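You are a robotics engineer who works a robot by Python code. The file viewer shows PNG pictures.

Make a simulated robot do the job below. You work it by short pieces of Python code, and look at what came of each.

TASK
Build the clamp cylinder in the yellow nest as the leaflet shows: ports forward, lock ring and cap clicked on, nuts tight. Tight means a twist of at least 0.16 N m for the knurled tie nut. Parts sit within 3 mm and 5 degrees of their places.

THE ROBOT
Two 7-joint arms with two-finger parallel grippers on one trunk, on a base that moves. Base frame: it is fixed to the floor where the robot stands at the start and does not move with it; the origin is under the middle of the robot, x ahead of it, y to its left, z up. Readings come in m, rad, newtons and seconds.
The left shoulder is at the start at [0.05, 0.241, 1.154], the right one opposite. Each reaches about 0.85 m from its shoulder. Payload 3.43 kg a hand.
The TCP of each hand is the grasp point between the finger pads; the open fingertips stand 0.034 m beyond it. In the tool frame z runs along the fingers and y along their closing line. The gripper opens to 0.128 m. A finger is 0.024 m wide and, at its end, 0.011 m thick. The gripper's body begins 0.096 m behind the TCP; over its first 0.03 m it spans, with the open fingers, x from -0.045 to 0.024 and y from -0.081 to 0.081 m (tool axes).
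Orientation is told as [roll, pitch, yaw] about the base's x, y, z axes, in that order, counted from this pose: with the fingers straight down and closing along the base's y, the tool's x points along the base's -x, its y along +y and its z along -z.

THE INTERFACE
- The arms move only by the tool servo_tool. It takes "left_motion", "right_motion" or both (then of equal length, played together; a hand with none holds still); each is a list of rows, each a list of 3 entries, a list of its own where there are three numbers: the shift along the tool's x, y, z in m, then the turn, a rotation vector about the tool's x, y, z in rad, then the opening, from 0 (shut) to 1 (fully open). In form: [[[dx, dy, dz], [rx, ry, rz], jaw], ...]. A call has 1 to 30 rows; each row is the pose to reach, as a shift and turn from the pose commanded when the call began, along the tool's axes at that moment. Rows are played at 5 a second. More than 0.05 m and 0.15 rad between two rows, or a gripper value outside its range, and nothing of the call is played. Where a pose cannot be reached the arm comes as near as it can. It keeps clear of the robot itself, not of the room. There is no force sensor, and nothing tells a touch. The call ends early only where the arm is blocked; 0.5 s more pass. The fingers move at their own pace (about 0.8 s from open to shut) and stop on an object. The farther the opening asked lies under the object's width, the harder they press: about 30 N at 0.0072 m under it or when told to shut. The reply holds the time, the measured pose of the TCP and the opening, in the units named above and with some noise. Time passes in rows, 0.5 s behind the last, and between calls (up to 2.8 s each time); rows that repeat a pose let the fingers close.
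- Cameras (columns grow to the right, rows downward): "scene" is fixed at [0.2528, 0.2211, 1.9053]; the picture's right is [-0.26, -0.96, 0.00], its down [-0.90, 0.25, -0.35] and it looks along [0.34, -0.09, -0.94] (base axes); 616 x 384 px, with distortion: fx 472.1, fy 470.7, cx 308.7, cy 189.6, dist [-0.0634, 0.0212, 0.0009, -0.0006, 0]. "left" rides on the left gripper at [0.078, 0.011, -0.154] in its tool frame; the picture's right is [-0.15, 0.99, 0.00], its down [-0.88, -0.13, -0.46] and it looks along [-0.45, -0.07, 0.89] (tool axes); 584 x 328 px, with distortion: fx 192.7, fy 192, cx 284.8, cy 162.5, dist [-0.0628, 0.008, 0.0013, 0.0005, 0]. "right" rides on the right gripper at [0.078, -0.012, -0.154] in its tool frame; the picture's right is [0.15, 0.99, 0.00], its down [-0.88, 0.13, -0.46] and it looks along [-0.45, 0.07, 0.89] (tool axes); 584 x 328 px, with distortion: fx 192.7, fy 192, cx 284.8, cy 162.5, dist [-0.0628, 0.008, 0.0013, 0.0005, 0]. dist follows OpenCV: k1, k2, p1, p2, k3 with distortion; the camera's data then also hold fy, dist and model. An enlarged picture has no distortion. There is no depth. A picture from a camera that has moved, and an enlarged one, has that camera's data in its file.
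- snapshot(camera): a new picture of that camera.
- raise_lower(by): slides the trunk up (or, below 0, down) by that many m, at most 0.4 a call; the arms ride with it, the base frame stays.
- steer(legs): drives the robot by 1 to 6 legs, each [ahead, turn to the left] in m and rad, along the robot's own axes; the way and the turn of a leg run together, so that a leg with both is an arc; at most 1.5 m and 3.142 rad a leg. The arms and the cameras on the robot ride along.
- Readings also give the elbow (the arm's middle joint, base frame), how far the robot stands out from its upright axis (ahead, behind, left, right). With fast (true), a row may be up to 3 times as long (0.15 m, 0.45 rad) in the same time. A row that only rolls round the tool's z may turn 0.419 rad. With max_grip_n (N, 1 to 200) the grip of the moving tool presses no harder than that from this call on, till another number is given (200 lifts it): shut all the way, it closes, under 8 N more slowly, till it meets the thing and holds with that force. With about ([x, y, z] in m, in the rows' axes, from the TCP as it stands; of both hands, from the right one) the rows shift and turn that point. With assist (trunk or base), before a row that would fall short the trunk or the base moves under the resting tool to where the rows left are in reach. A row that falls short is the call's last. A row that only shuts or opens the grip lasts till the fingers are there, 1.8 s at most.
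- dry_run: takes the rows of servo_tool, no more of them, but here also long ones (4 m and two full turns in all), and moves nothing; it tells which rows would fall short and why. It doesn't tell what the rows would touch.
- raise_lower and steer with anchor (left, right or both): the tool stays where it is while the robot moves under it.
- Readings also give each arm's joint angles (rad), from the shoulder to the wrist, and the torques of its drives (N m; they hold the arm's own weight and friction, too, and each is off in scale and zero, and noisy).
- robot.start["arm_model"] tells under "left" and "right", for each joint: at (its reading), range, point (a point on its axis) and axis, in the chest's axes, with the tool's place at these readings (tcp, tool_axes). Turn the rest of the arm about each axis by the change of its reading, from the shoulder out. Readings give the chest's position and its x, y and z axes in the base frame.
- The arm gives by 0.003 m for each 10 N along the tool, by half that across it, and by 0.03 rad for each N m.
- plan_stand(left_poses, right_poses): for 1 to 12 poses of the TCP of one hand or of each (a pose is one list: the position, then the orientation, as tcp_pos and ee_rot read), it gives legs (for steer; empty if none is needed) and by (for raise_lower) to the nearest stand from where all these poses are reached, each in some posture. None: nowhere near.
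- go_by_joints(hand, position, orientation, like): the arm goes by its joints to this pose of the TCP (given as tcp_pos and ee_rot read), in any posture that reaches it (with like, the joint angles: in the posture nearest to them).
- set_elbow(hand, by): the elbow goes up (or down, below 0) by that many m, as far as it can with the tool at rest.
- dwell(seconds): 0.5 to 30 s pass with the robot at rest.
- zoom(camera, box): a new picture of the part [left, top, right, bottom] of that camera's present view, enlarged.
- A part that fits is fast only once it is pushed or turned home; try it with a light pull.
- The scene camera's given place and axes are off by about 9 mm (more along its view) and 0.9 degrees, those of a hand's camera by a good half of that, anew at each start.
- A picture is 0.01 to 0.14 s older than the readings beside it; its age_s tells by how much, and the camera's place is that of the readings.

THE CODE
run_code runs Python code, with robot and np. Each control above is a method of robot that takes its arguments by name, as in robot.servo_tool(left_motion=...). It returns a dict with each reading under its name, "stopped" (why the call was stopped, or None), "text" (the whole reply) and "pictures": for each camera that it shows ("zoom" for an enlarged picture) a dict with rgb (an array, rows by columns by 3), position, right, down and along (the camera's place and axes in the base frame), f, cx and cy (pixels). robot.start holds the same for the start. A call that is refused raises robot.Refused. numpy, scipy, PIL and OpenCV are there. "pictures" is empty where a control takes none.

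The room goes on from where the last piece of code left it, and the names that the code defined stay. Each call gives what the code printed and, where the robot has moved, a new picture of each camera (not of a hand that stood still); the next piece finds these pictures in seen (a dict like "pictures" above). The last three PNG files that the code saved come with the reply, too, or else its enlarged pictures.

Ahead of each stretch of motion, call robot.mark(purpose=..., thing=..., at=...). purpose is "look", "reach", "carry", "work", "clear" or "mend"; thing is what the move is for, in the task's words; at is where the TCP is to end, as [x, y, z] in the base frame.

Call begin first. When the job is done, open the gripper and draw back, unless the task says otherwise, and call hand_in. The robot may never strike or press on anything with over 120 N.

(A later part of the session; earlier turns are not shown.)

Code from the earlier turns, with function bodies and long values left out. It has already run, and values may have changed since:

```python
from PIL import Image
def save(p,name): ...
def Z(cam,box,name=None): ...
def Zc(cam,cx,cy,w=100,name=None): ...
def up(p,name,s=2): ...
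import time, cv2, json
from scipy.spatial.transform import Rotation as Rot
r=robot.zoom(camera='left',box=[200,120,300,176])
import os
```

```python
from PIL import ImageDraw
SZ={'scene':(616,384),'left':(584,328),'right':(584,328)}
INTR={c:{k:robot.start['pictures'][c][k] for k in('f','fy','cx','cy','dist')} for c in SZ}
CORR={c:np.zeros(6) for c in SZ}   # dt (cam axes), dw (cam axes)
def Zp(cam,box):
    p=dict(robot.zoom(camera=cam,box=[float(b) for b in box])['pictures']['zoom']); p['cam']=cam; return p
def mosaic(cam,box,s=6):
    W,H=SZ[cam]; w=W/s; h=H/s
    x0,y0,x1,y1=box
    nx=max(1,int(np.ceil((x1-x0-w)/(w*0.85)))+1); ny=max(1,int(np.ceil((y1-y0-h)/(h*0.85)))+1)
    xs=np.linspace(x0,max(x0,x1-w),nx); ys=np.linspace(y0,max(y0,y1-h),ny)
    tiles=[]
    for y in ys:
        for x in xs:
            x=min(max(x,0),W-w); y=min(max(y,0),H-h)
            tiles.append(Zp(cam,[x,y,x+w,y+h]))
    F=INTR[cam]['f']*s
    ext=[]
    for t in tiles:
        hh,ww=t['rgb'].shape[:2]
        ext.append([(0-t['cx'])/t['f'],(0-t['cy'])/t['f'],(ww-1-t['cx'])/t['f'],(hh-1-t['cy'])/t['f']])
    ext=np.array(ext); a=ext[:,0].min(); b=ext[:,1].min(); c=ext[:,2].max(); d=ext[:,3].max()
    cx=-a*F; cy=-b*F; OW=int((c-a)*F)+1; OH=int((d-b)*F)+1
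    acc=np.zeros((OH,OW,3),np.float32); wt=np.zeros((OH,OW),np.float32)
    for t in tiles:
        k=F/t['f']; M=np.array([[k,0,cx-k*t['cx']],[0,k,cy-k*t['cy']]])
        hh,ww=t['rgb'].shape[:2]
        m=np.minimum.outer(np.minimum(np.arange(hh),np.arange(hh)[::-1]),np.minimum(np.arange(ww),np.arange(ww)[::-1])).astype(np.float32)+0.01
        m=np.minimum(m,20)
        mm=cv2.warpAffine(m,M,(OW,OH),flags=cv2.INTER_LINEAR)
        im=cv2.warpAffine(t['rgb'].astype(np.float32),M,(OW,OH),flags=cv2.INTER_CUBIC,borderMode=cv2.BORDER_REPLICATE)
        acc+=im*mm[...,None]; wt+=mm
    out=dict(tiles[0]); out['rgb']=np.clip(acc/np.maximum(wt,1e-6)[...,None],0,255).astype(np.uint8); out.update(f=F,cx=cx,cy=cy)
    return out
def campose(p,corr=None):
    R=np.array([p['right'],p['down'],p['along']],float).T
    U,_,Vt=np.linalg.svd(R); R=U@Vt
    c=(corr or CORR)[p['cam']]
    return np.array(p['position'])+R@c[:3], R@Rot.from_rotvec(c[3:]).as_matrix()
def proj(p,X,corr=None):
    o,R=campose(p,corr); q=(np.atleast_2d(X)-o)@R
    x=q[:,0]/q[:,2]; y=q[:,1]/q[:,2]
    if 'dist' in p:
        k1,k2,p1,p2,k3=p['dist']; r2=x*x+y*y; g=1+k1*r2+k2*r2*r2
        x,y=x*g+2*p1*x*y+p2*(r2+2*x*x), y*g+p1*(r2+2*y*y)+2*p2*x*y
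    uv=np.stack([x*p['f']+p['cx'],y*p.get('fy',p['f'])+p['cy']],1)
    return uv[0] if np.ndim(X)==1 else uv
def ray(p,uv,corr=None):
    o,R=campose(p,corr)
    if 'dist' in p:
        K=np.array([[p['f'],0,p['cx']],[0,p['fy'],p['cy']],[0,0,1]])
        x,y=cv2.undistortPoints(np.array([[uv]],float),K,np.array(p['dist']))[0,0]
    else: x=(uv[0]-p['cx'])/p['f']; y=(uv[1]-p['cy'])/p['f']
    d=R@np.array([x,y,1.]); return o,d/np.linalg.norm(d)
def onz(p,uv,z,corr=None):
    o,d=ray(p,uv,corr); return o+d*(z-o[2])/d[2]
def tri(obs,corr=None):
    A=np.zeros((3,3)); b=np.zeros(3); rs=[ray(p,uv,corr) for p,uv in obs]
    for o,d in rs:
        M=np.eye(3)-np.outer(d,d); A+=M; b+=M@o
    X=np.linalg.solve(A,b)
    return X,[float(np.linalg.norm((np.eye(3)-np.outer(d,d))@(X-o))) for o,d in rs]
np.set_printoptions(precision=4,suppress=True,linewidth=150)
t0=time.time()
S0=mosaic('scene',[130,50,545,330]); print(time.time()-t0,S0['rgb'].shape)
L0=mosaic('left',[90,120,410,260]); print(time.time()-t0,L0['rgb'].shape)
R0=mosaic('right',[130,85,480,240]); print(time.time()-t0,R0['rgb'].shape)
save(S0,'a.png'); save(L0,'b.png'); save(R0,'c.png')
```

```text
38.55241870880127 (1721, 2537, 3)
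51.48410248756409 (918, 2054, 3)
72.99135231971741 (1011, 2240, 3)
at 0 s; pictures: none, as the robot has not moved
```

View /workdir/runs/start0/a.png

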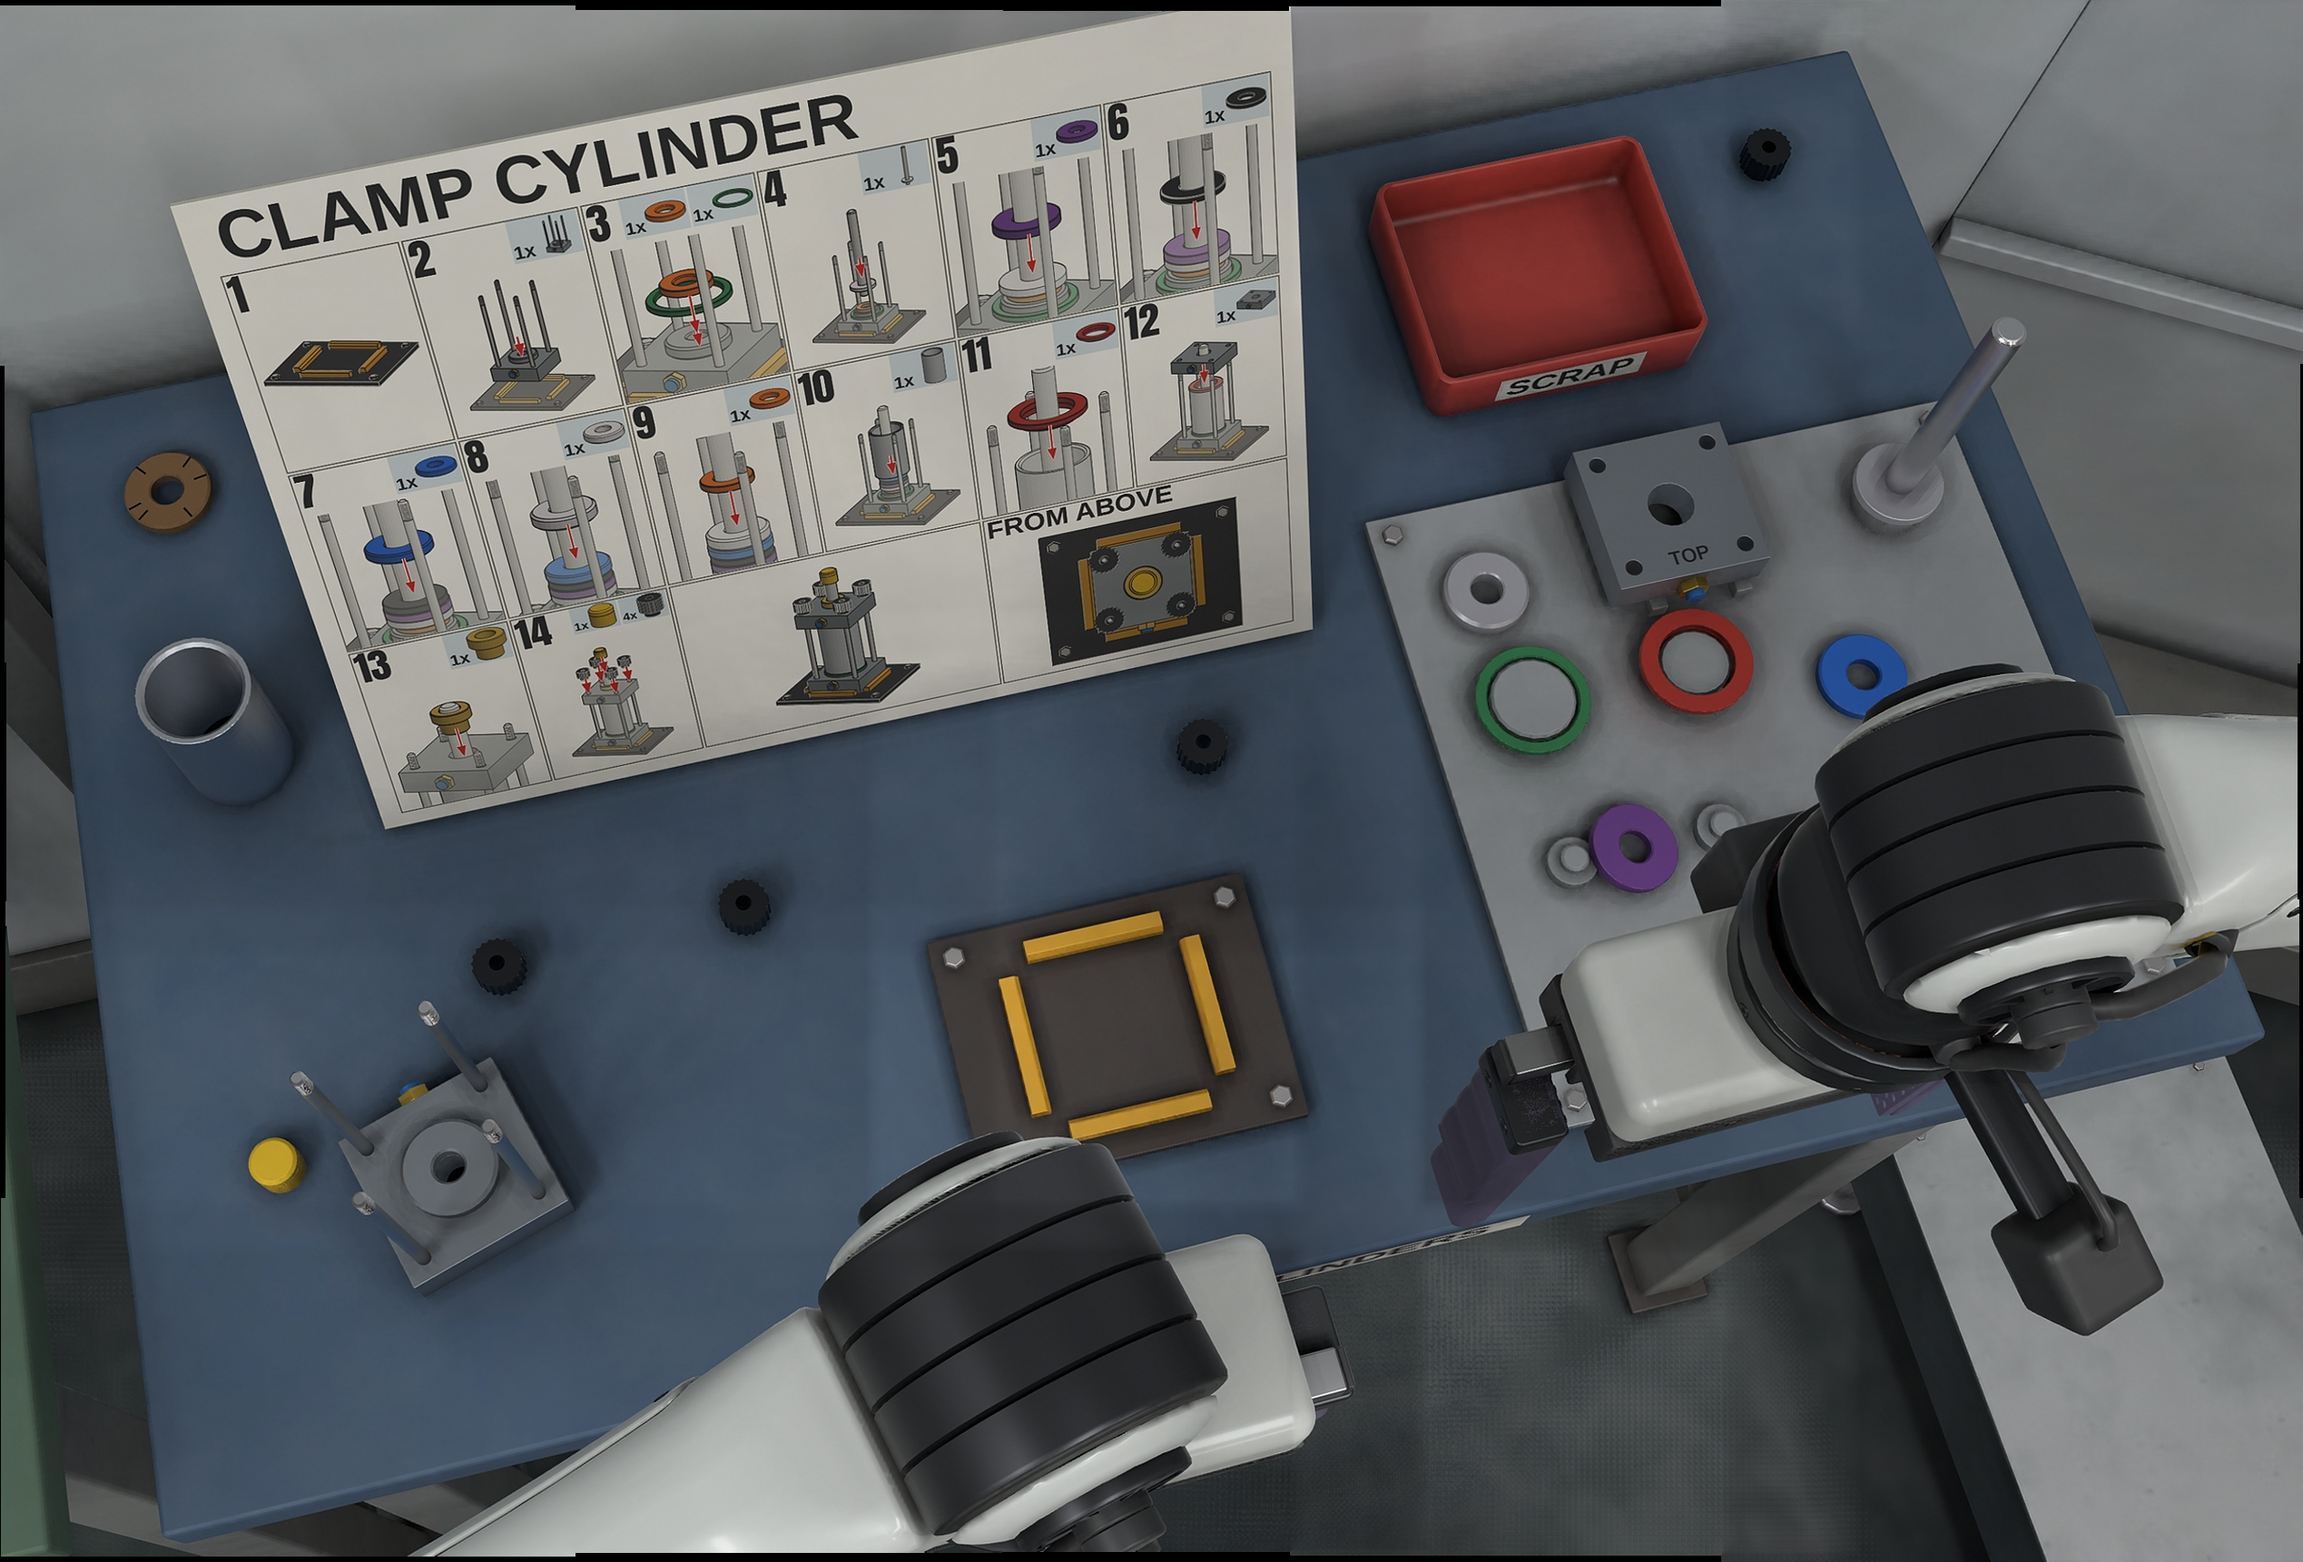

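View /workdir/runs/start0/b.png

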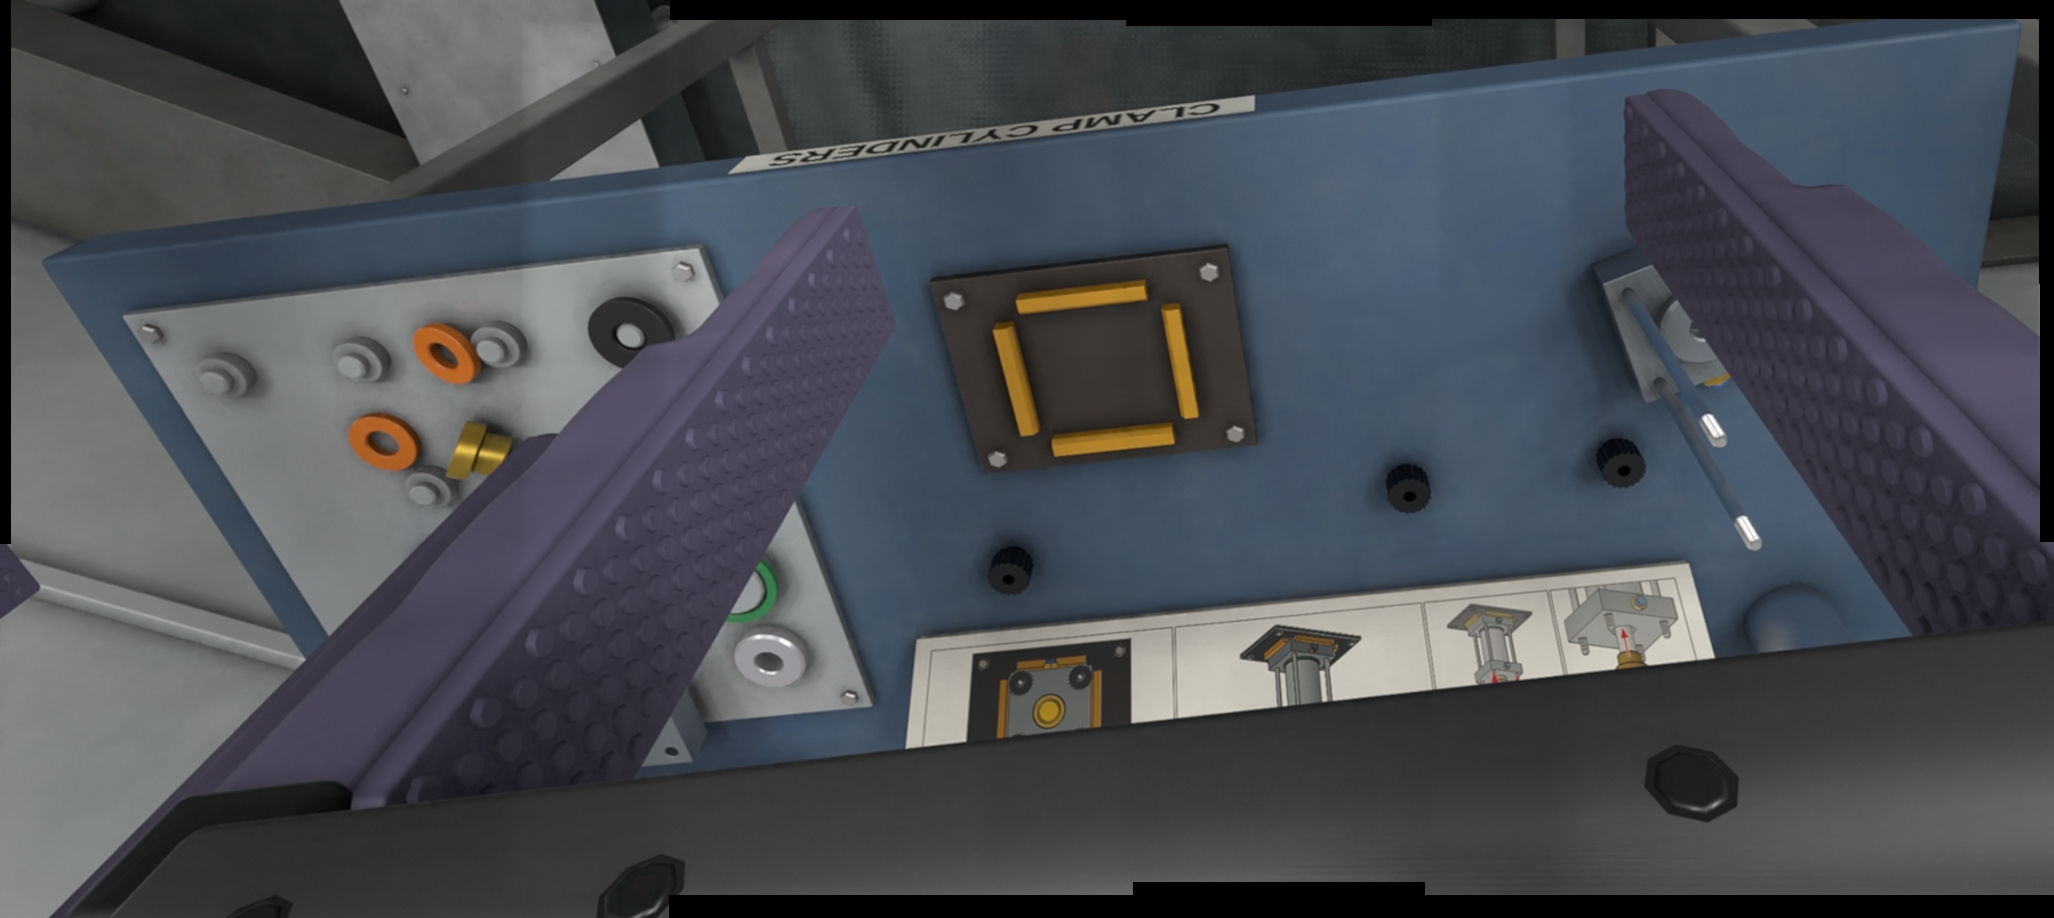

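View /workdir/runs/start0/c.png

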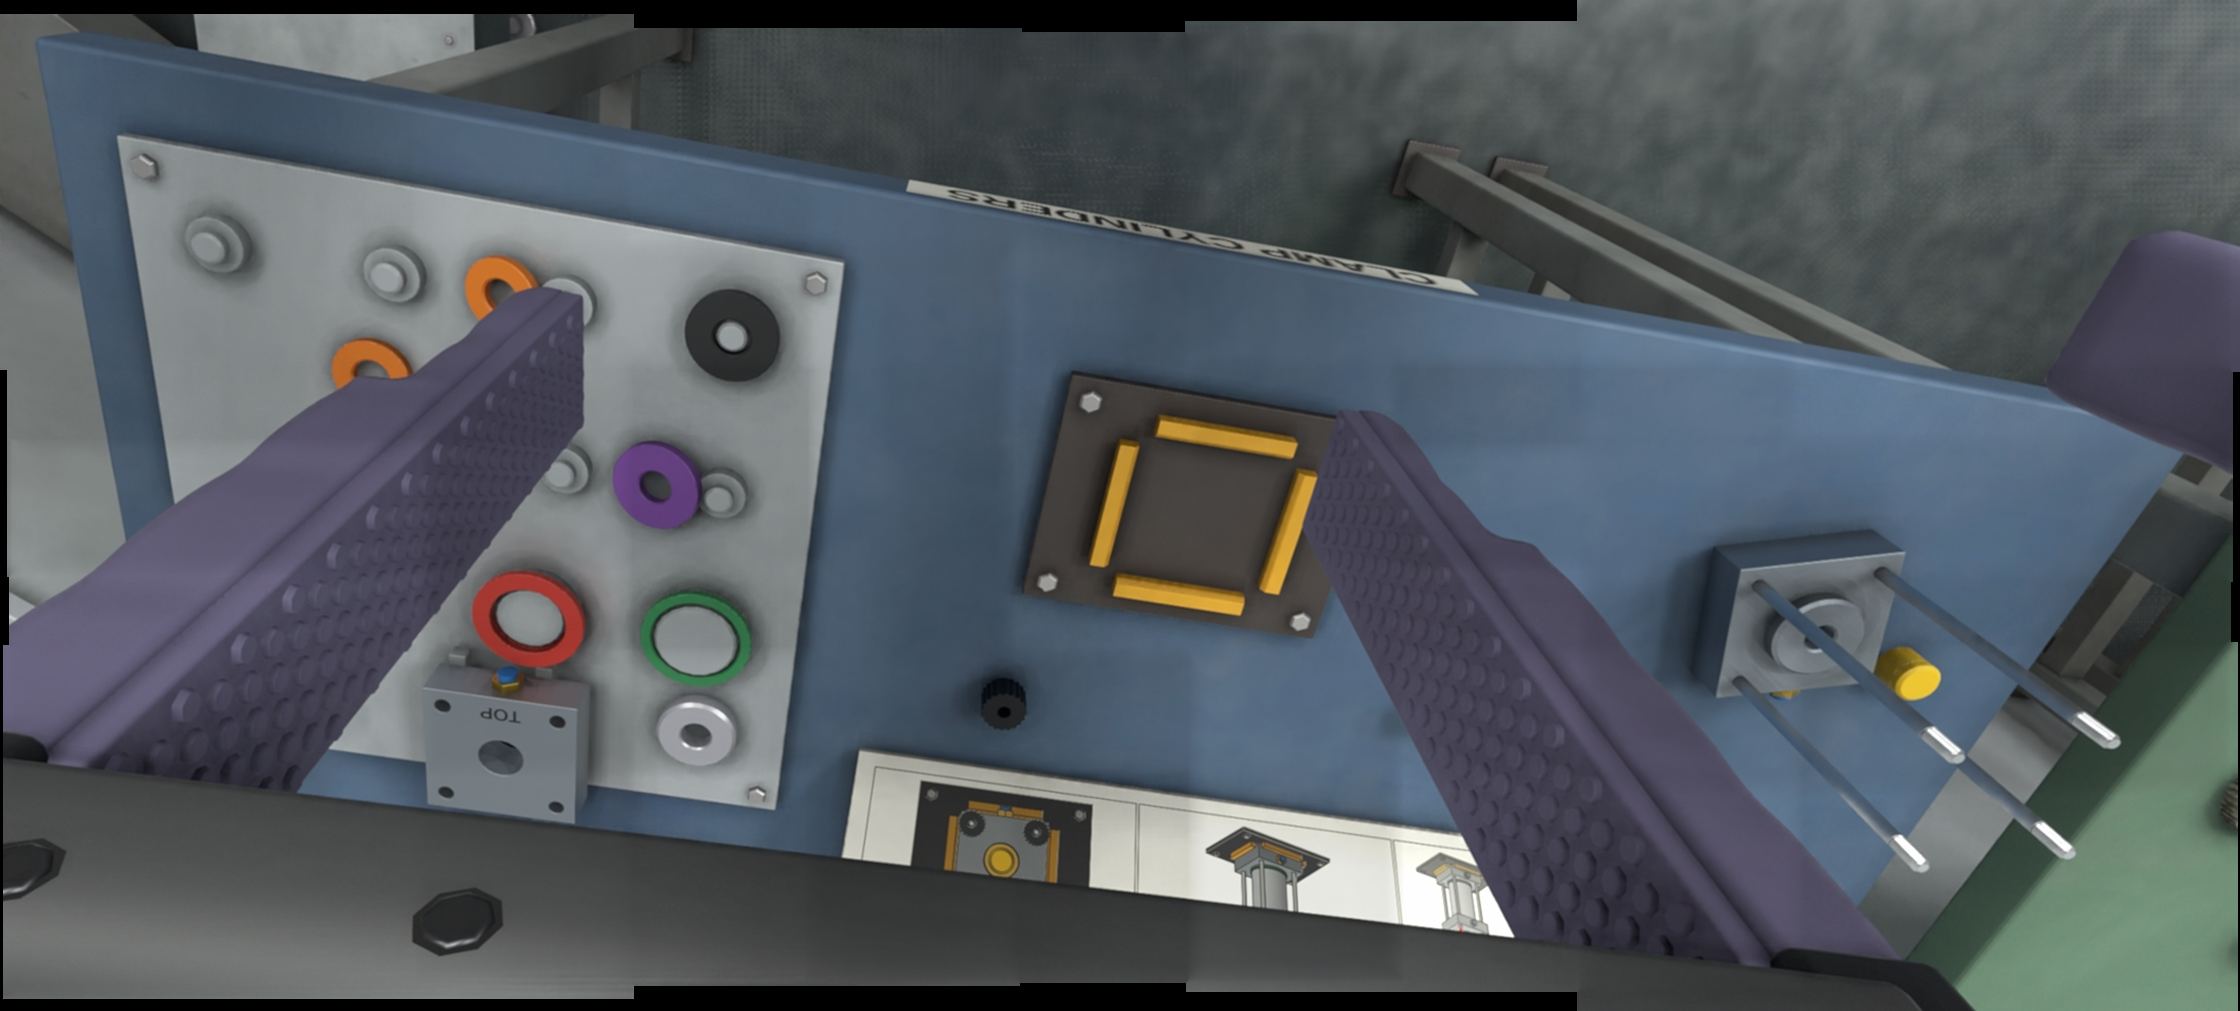

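```python
k=2537/2324
OB={}
def S_(u,v): return (S0,np.array([u*k,v*k]))
def L_(u,v): return (L0,np.array([u,v],float))
def R_(u,v): return (R0,np.array([u,v],float))
OB['nFL']=[S_(962,966),L_(1235,434),R_(1300,622)]
OB['nFR']=[S_(1236,905),L_(997,459),R_(1047,582)]
OB['nNR']=[S_(1293,1106),L_(953,301),R_(1090,401)]
OB['nNL']=[L_(1209,272)]
OB['tFL']=[S_(1406,540),L_(849,696),R_(756,795)]
OB['tNL']=[S_(1591,1111),L_(682,271),R_(815,284)]
OB['tNR']=[S_(2171,976),L_(151,333),R_(144,167)]
OB['nutA']=[S_(501,971),L_(1624,470)]
OB['nutB']=[S_(750,911),L_(1410,496)]
OB['nutC']=[S_(1214,748),L_(1008,579),R_(1003,712)]
OB['rFR']=[S_(430,1018),L_(1753,543),R_(1921,865)]
OB['rFL']=[S_(301,1088),R_(2068,852)]
OB['rNR']=[S_(494,1138),L_(1719,439),R_(1957,757)]
OB['rNL']=[S_(364,1210),R_(2113,742)]
OB['hFL']=[S_(1612,470),L_(672,751),R_(556,807)]
OB['hFR']=[S_(1722,446),R_(446,792)]
OB['hNL']=[S_(1649,572),R_(557,721)]
OB['hNR']=[S_(1761,548),R_(442,705)]
OB['silver']=[S_(1500,594),L_(768,661),R_(695,734)]
OB['purple']=[S_(1650,855),R_(655,486)]
OB['gpeg']=[S_(1547,706),R_(695,640)]
OB['rpeg']=[S_(1711,668),R_(529,618)]
OB['cap']=[S_(275,1172),R_(1917,682)]
OB['bpeg']=[L_(629,336),R_(732,336)]
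def montage(items,name,r=20,s=4,cols=10):
    n=len(items); rows=(n+cols-1)//cols; w=2*r*s
    M=Image.new('RGB',(cols*w,rows*w)); d=ImageDraw.Draw(M)
    for i,(lab,p,uv) in enumerate(items):
        A=np.array([[s,0,w/2-s*uv[0]],[0,s,w/2-s*uv[1]]],float)
        im=cv2.warpAffine(p['rgb'],A,(w,w),flags=cv2.INTER_CUBIC)
        im=(255*(im/255.)**0.7).astype(np.uint8)
        x=(i%cols)*w; y=(i//cols)*w; M.paste(Image.fromarray(im),(x,y))
        for a,b in((-w/2,-6),(6,w/2)):
            d.line([x+w/2+a,y+w/2,x+w/2+b,y+w/2],fill=(0,255,0)); d.line([x+w/2,y+w/2+a,x+w/2,y+w/2+b],fill=(0,255,0))
        d.point([x+w/2,y+w/2],fill=(255,0,0)); d.text((x+2,y+2),lab,fill=(255,255,0)); d.rectangle([x,y,x+w,y+w],outline=(0,0,0))
    M.save(name)
montage([(n+' '+p['cam'],p,uv) for n in OB for p,uv in OB[n]],'a.png')
for n in OB:
    if len(OB[n])>1:
        X,e=tri(OB[n]); print(n,X,np.round(np.array(e)*1000,1))
```

```text
nFL [0.5614 0.1458 0.8499] [8.9 6.6 4.1]
nFR [0.5541 0.0261 0.8566] [9.4 6.4 6. ]
nNR [0.4649 0.0286 0.8563] [9.8 6.5 5.5]
tFL [ 0.6943 -0.0951  0.8618] [8.  6.2 7.6]
tNL [ 0.4281 -0.0858  0.8672] [9.1 4.8 7. ]
tNR [ 0.414  -0.3191  0.8909] [3.2 5.3 5.7]
nutA [0.6018 0.3348 0.8683] [5.7 5.7]
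nutB [0.5945 0.2289 0.8806] [5.4 5.4]
nutC [0.6211 0.0165 0.8671] [9.1 6.4 6.4]
rFR [0.5571 0.3524 0.9768] [6.  4.6 1.8]
rFL [0.5433 0.4072 0.9727] [2.9 2.9]
rNR [0.5067 0.3385 0.9763] [6.  4.6 1.6]
rNL [0.4925 0.3932 0.9727] [2.7 2.7]
hFL [ 0.6889 -0.1826  0.8925] [6.9 6.7 8.5]
hFR [ 0.6934 -0.239   0.8768] [5.9 5.9]
hNL [ 0.6461 -0.1876  0.8729] [5.9 5.9]
hNR [ 0.6414 -0.2372  0.8776] [5.8 5.8]
silver [ 0.6542 -0.1242  0.8708] [8.2 6.4 8.2]
purple [ 0.5307 -0.1514  0.8468] [6.1 6.1]
gpeg [ 0.6067 -0.1307  0.8504] [6.2 6.2]
rpeg [ 0.6002 -0.2031  0.8599] [6.1 6.1]
cap [0.551  0.4495 0.8438] [3.2 3.2]
bpeg [ 0.4549 -0.122   0.8722] [4. 4.]
at 0 s; pictures: a.png
```

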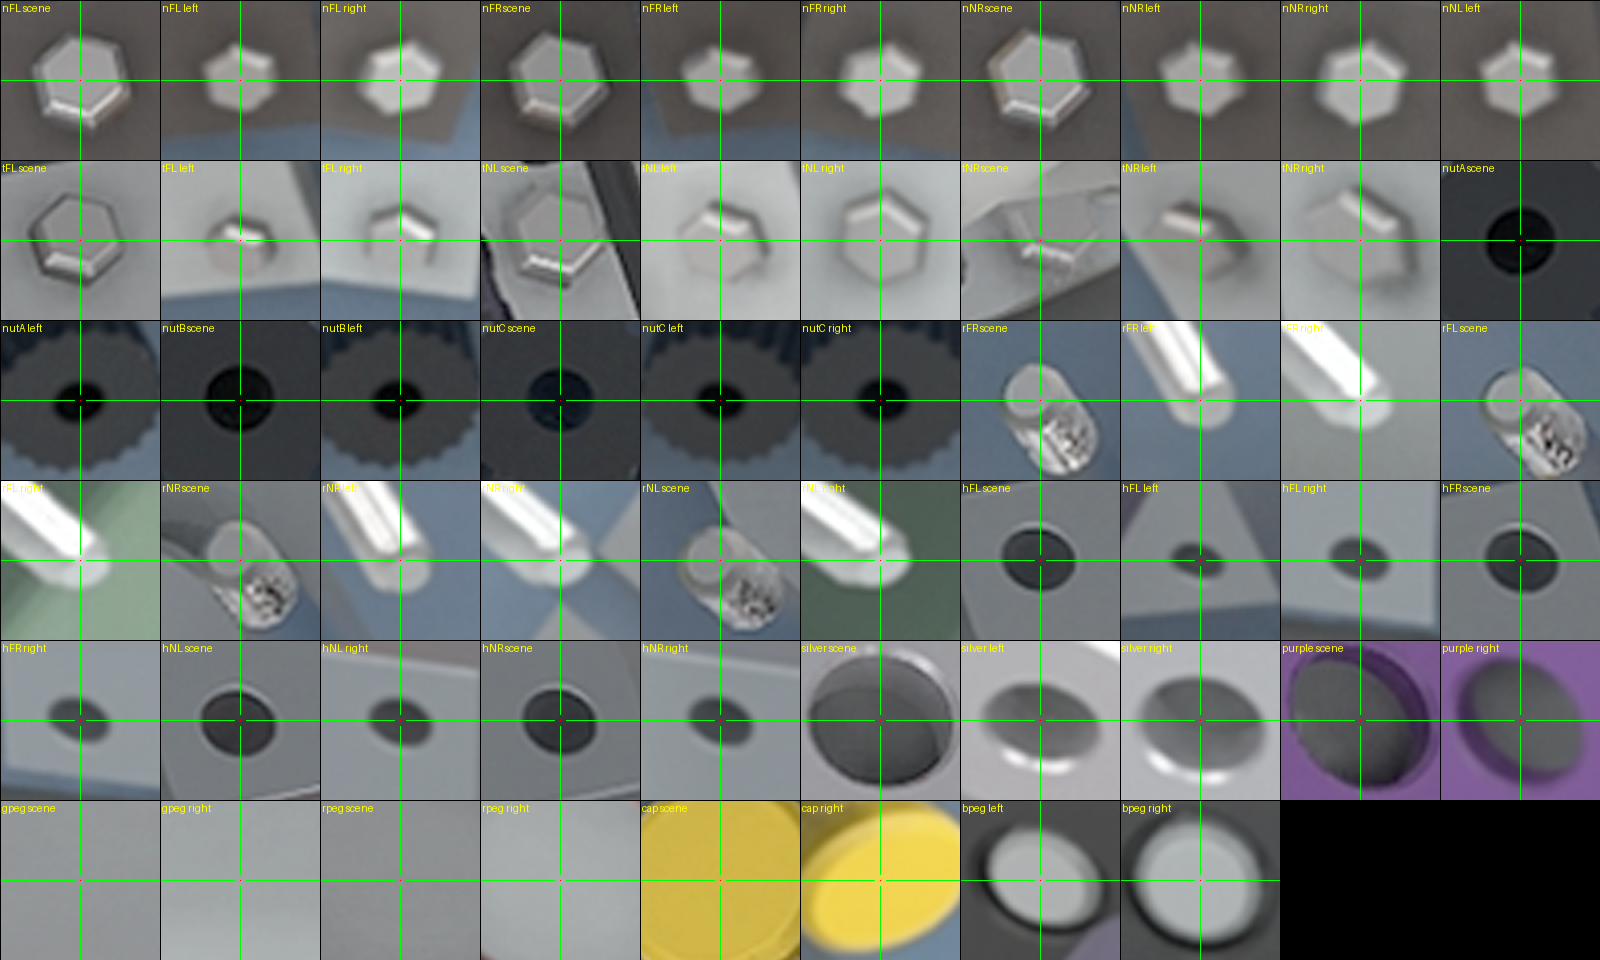

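```python
from scipy.optimize import least_squares
R_DOWN=np.diag([-1.,1,-1])
def rpy2R(e): return Rot.from_euler('xyz',e).as_matrix()@R_DOWN
def R2rpy(R): return Rot.from_matrix(R@R_DOWN.T).as_euler('xyz')
for h,p in(('left',L0),('right',R0)):
    Rt=rpy2R(robot.start[h+'_ee_rot']); pt=np.array(robot.start[h+'_tcp_pos'])
    o,R=campose(p); print(h,Rt.T@(o-pt)); print((Rt.T@R).T)
FT={'left':[(852,207),(895,322),(1626,97),(1626,225)],'right':[(582,297),(583,425),(1340,411),(1303,524)]}
montage([('L',L0,u) for u in FT['left']]+[('R',R0,u) for u in FT['right']],'a.png',r=40,s=4,cols=4)
for h,p in(('left',L0),('right',R0)):
    Rt=rpy2R(robot.start[h+'_ee_rot']); o,R=campose(p); m=np.array([0.078,0.0115 if h=='left' else -0.0115,-0.154])
    for u in FT[h]:
        _,d=ray(p,u); d=Rt.T@d; print(h,m+d*(0.034-m[2])/d[2])
```

```text
left [ 0.0759  0.0116 -0.1541]
[[-0.1462  0.9893  0.0001]
 [-0.8809 -0.1302 -0.4551]
 [-0.4502 -0.0666  0.8904]]
right [ 0.0787 -0.0132 -0.1537]
[[ 0.1439  0.9896 -0.0007]
 [-0.881   0.1277 -0.4556]
 [-0.4508  0.0662  0.8902]]
left [ 0.0088 -0.0725  0.034 ]
left [-0.0148 -0.0717  0.034 ]
left [0.0092 0.0628 0.034 ]
left [-0.0147  0.0627  0.034 ]
right [ 0.0125 -0.0691  0.034 ]
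right [-0.011  -0.0692  0.034 ]
right [0.0108 0.062  0.034 ]
right [-0.0119  0.0617  0.034 ]
at 0 s; pictures: a.png
```

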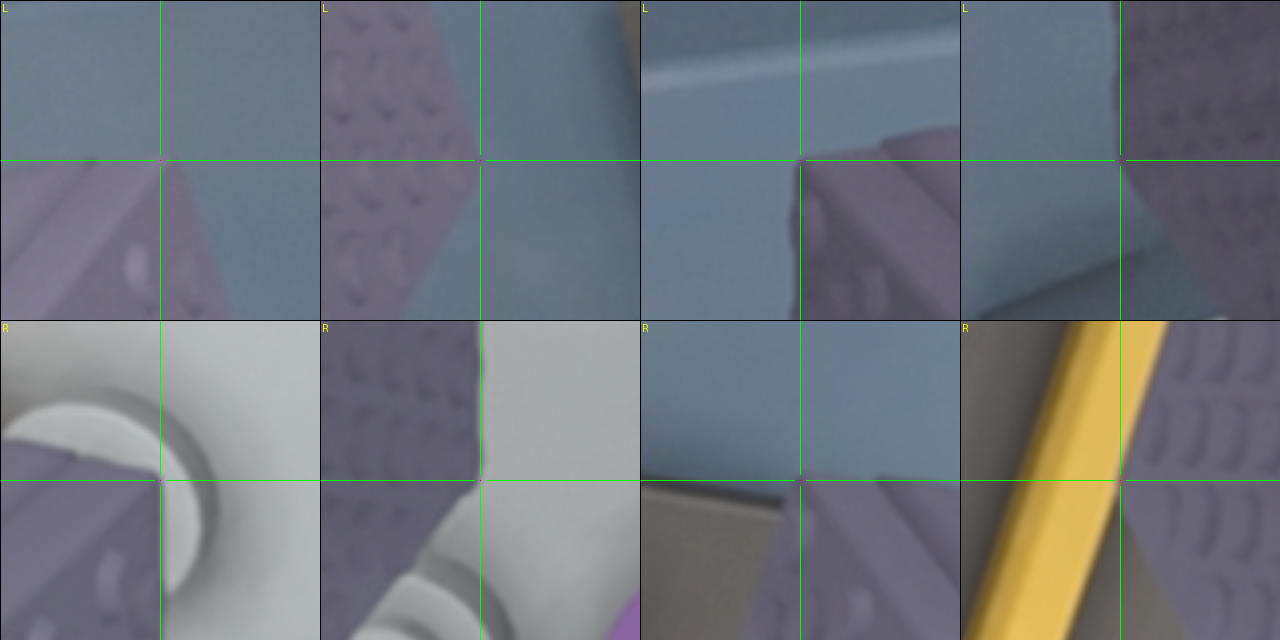

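```python
LG=mosaic('left',[70,120,480,328]); RG=mosaic('right',[60,110,470,328])
save(LG,'b.png'); save(RG,'c.png'); print(LG['rgb'].shape,RG['rgb'].shape)
```

```text
(1400, 2770, 3) (1474, 2772, 3)
at 0 s; pictures: none, as the robot has not moved
```

View /workdir/runs/start0/b.png

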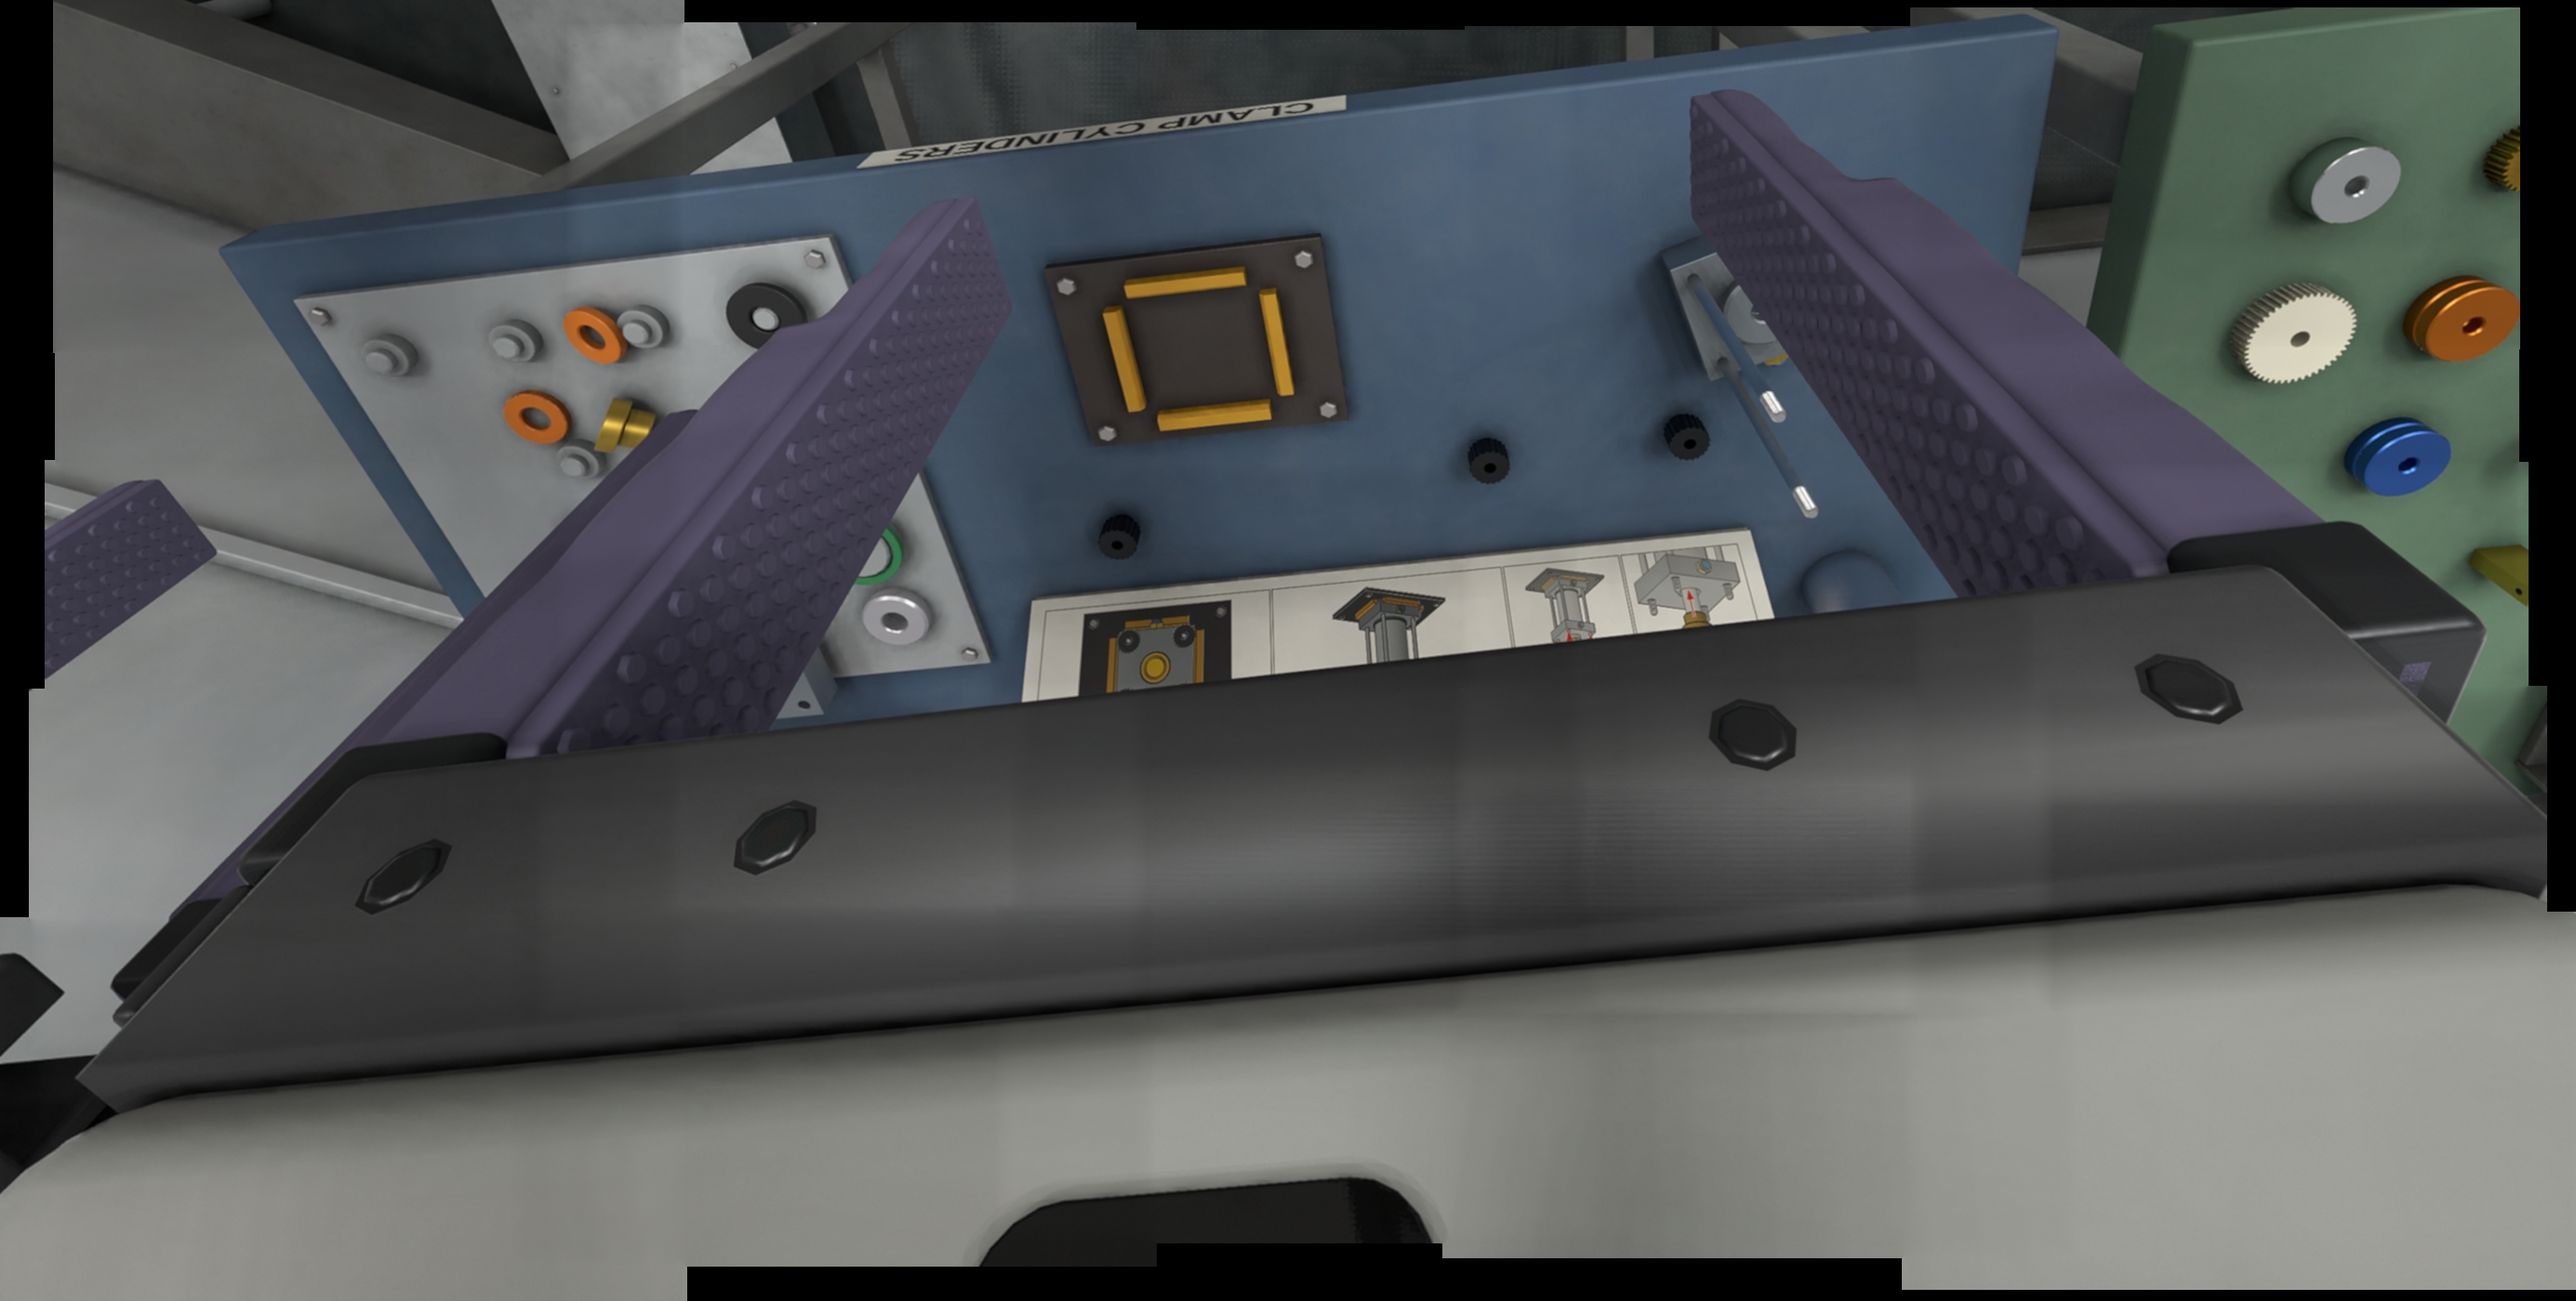

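View /workdir/runs/start0/c.png

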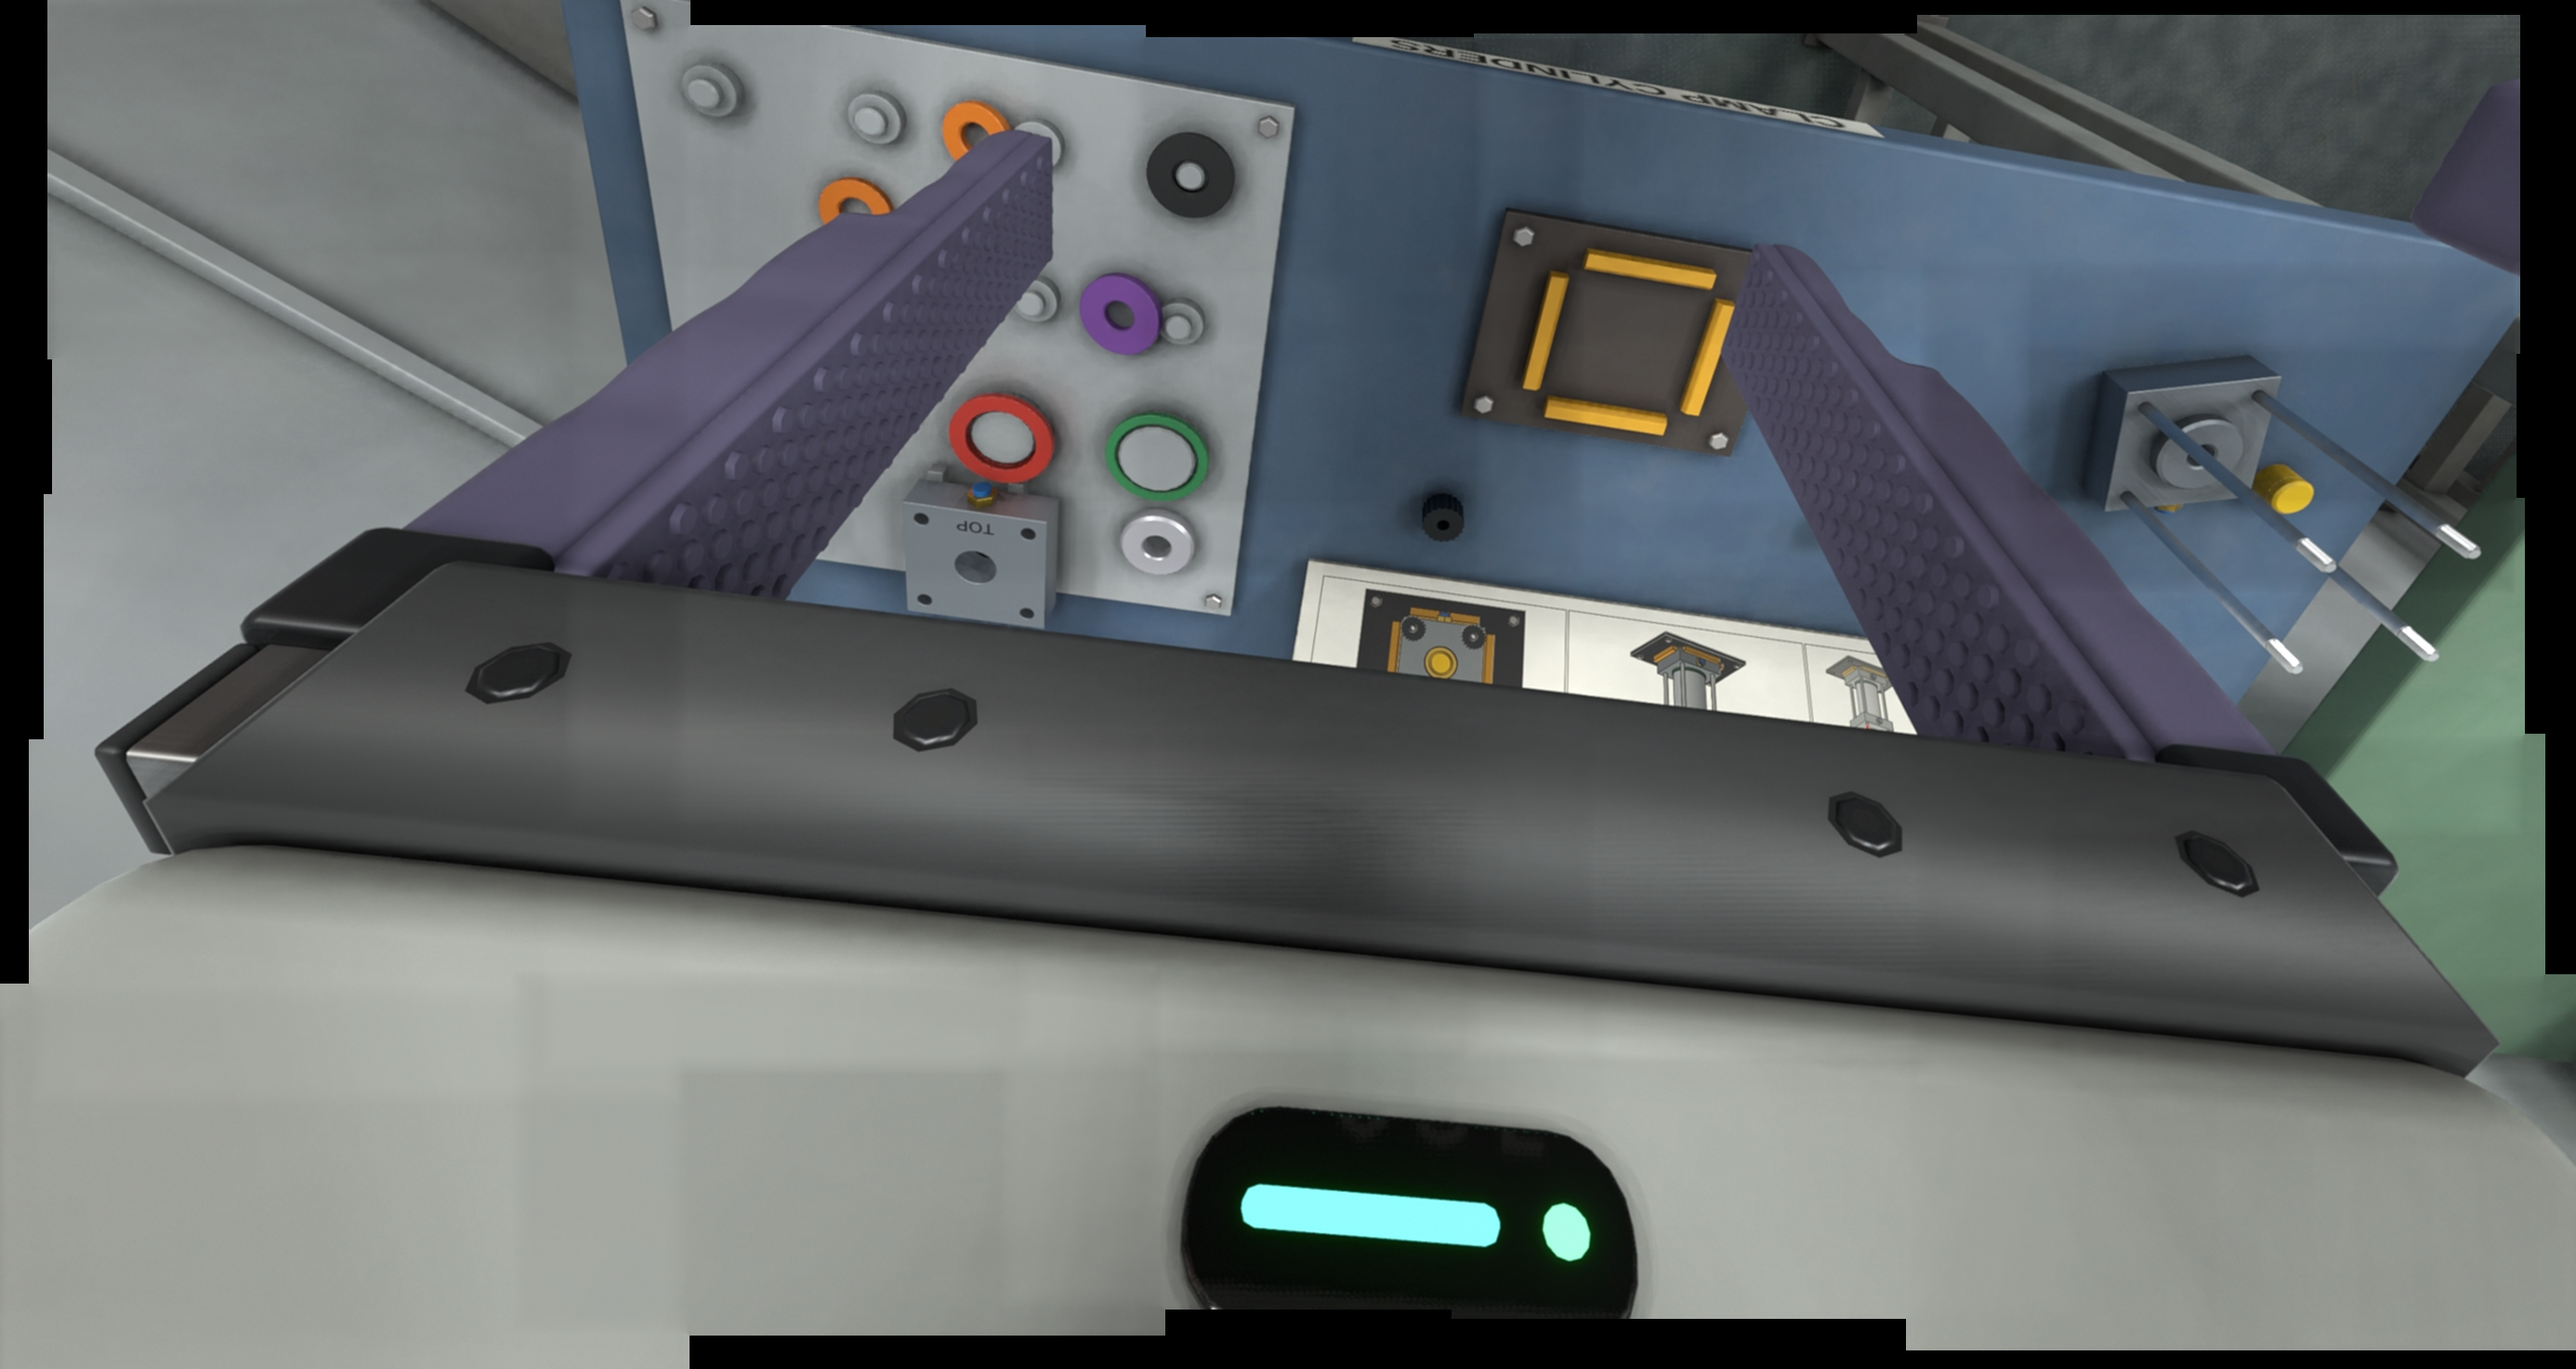

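```python
kL=2770/2576; kR=2772/2576
GOB=[]  # (pic, name, sign, uv, opening)
for p,kk,L in((LG,kL,[(403,877),(775,838),(1753,735),(2188,689)]),(RG,kR,[(518,673),(935,720),(1865,825),(2217,864)])):
    for (n,s),uv in zip((('s2',-1),('s1',-1),('s1',1),('s2',1)),L): GOB.append((p,n,s,np.array(uv)*kk,0.128))
FT={'left':[(853.5,206.5),(895.5,322),(1625.5,97),(1625.5,225)],'right':[(582,296),(583,425),(1339,410),(1303,524)]}
for p in(L0,R0):
    for (n,s),uv in zip((('tp',-1),('tm',-1),('tp',1),('tm',1)),FT[p['cam']]): GOB.append((p,n,s,np.array(uv,float),0.128))
# nominal mounts
def mk_mount(sg):
    al=np.array([-0.4505,-0.0664*sg,0.8903]); ri=np.array([-0.1450*sg,0.9894,0.0]); al/=np.linalg.norm(al); ri-=al*(ri@al); ri/=np.linalg.norm(ri)
    return np.array([0.078,0.0115*sg,-0.154]), np.array([ri,np.cross(al,ri),al]).T
MOUNT={'left':mk_mount(1),'right':mk_mount(-1)}
def toolpic(p):
    q=dict(p); m,Rm=MOUNT[p['cam']]; q.update(position=m,right=Rm[:,0],down=Rm[:,1],along=Rm[:,2]); return q
def rect(p,O,U,V,w,h,res,corr=None,gam=1.0):
    # picture of plane O+u*U+v*V
    nu=int(w/res); nv=int(h/res)
    uu,vv=np.meshgrid(np.arange(nu)*res,np.arange(nv)*res)
    X=np.array(O)[None]+uu.reshape(-1,1)*np.array(U)[None]+vv.reshape(-1,1)*np.array(V)[None]
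    uv=proj(p,X,corr).astype(np.float32).reshape(nv,nu,2)
    im=cv2.remap(p['rgb'],uv[...,0],uv[...,1],cv2.INTER_CUBIC)
    return (255*(im/255.)**gam).astype(np.uint8)
ims=[]
for p in(LG,RG):
    for y in((-0.072,0.0628) if p is LG else(-0.069,0.062)):
        im=rect(toolpic(p),[0.025,y,0.045],[0,0,-1],[-1,0,0],0.14,0.05,0.0001,gam=0.6); ims.append(im)
Image.fromarray(np.vstack(ims)).save('a.png')
```

```text
at 0 s; pictures: a.png
```

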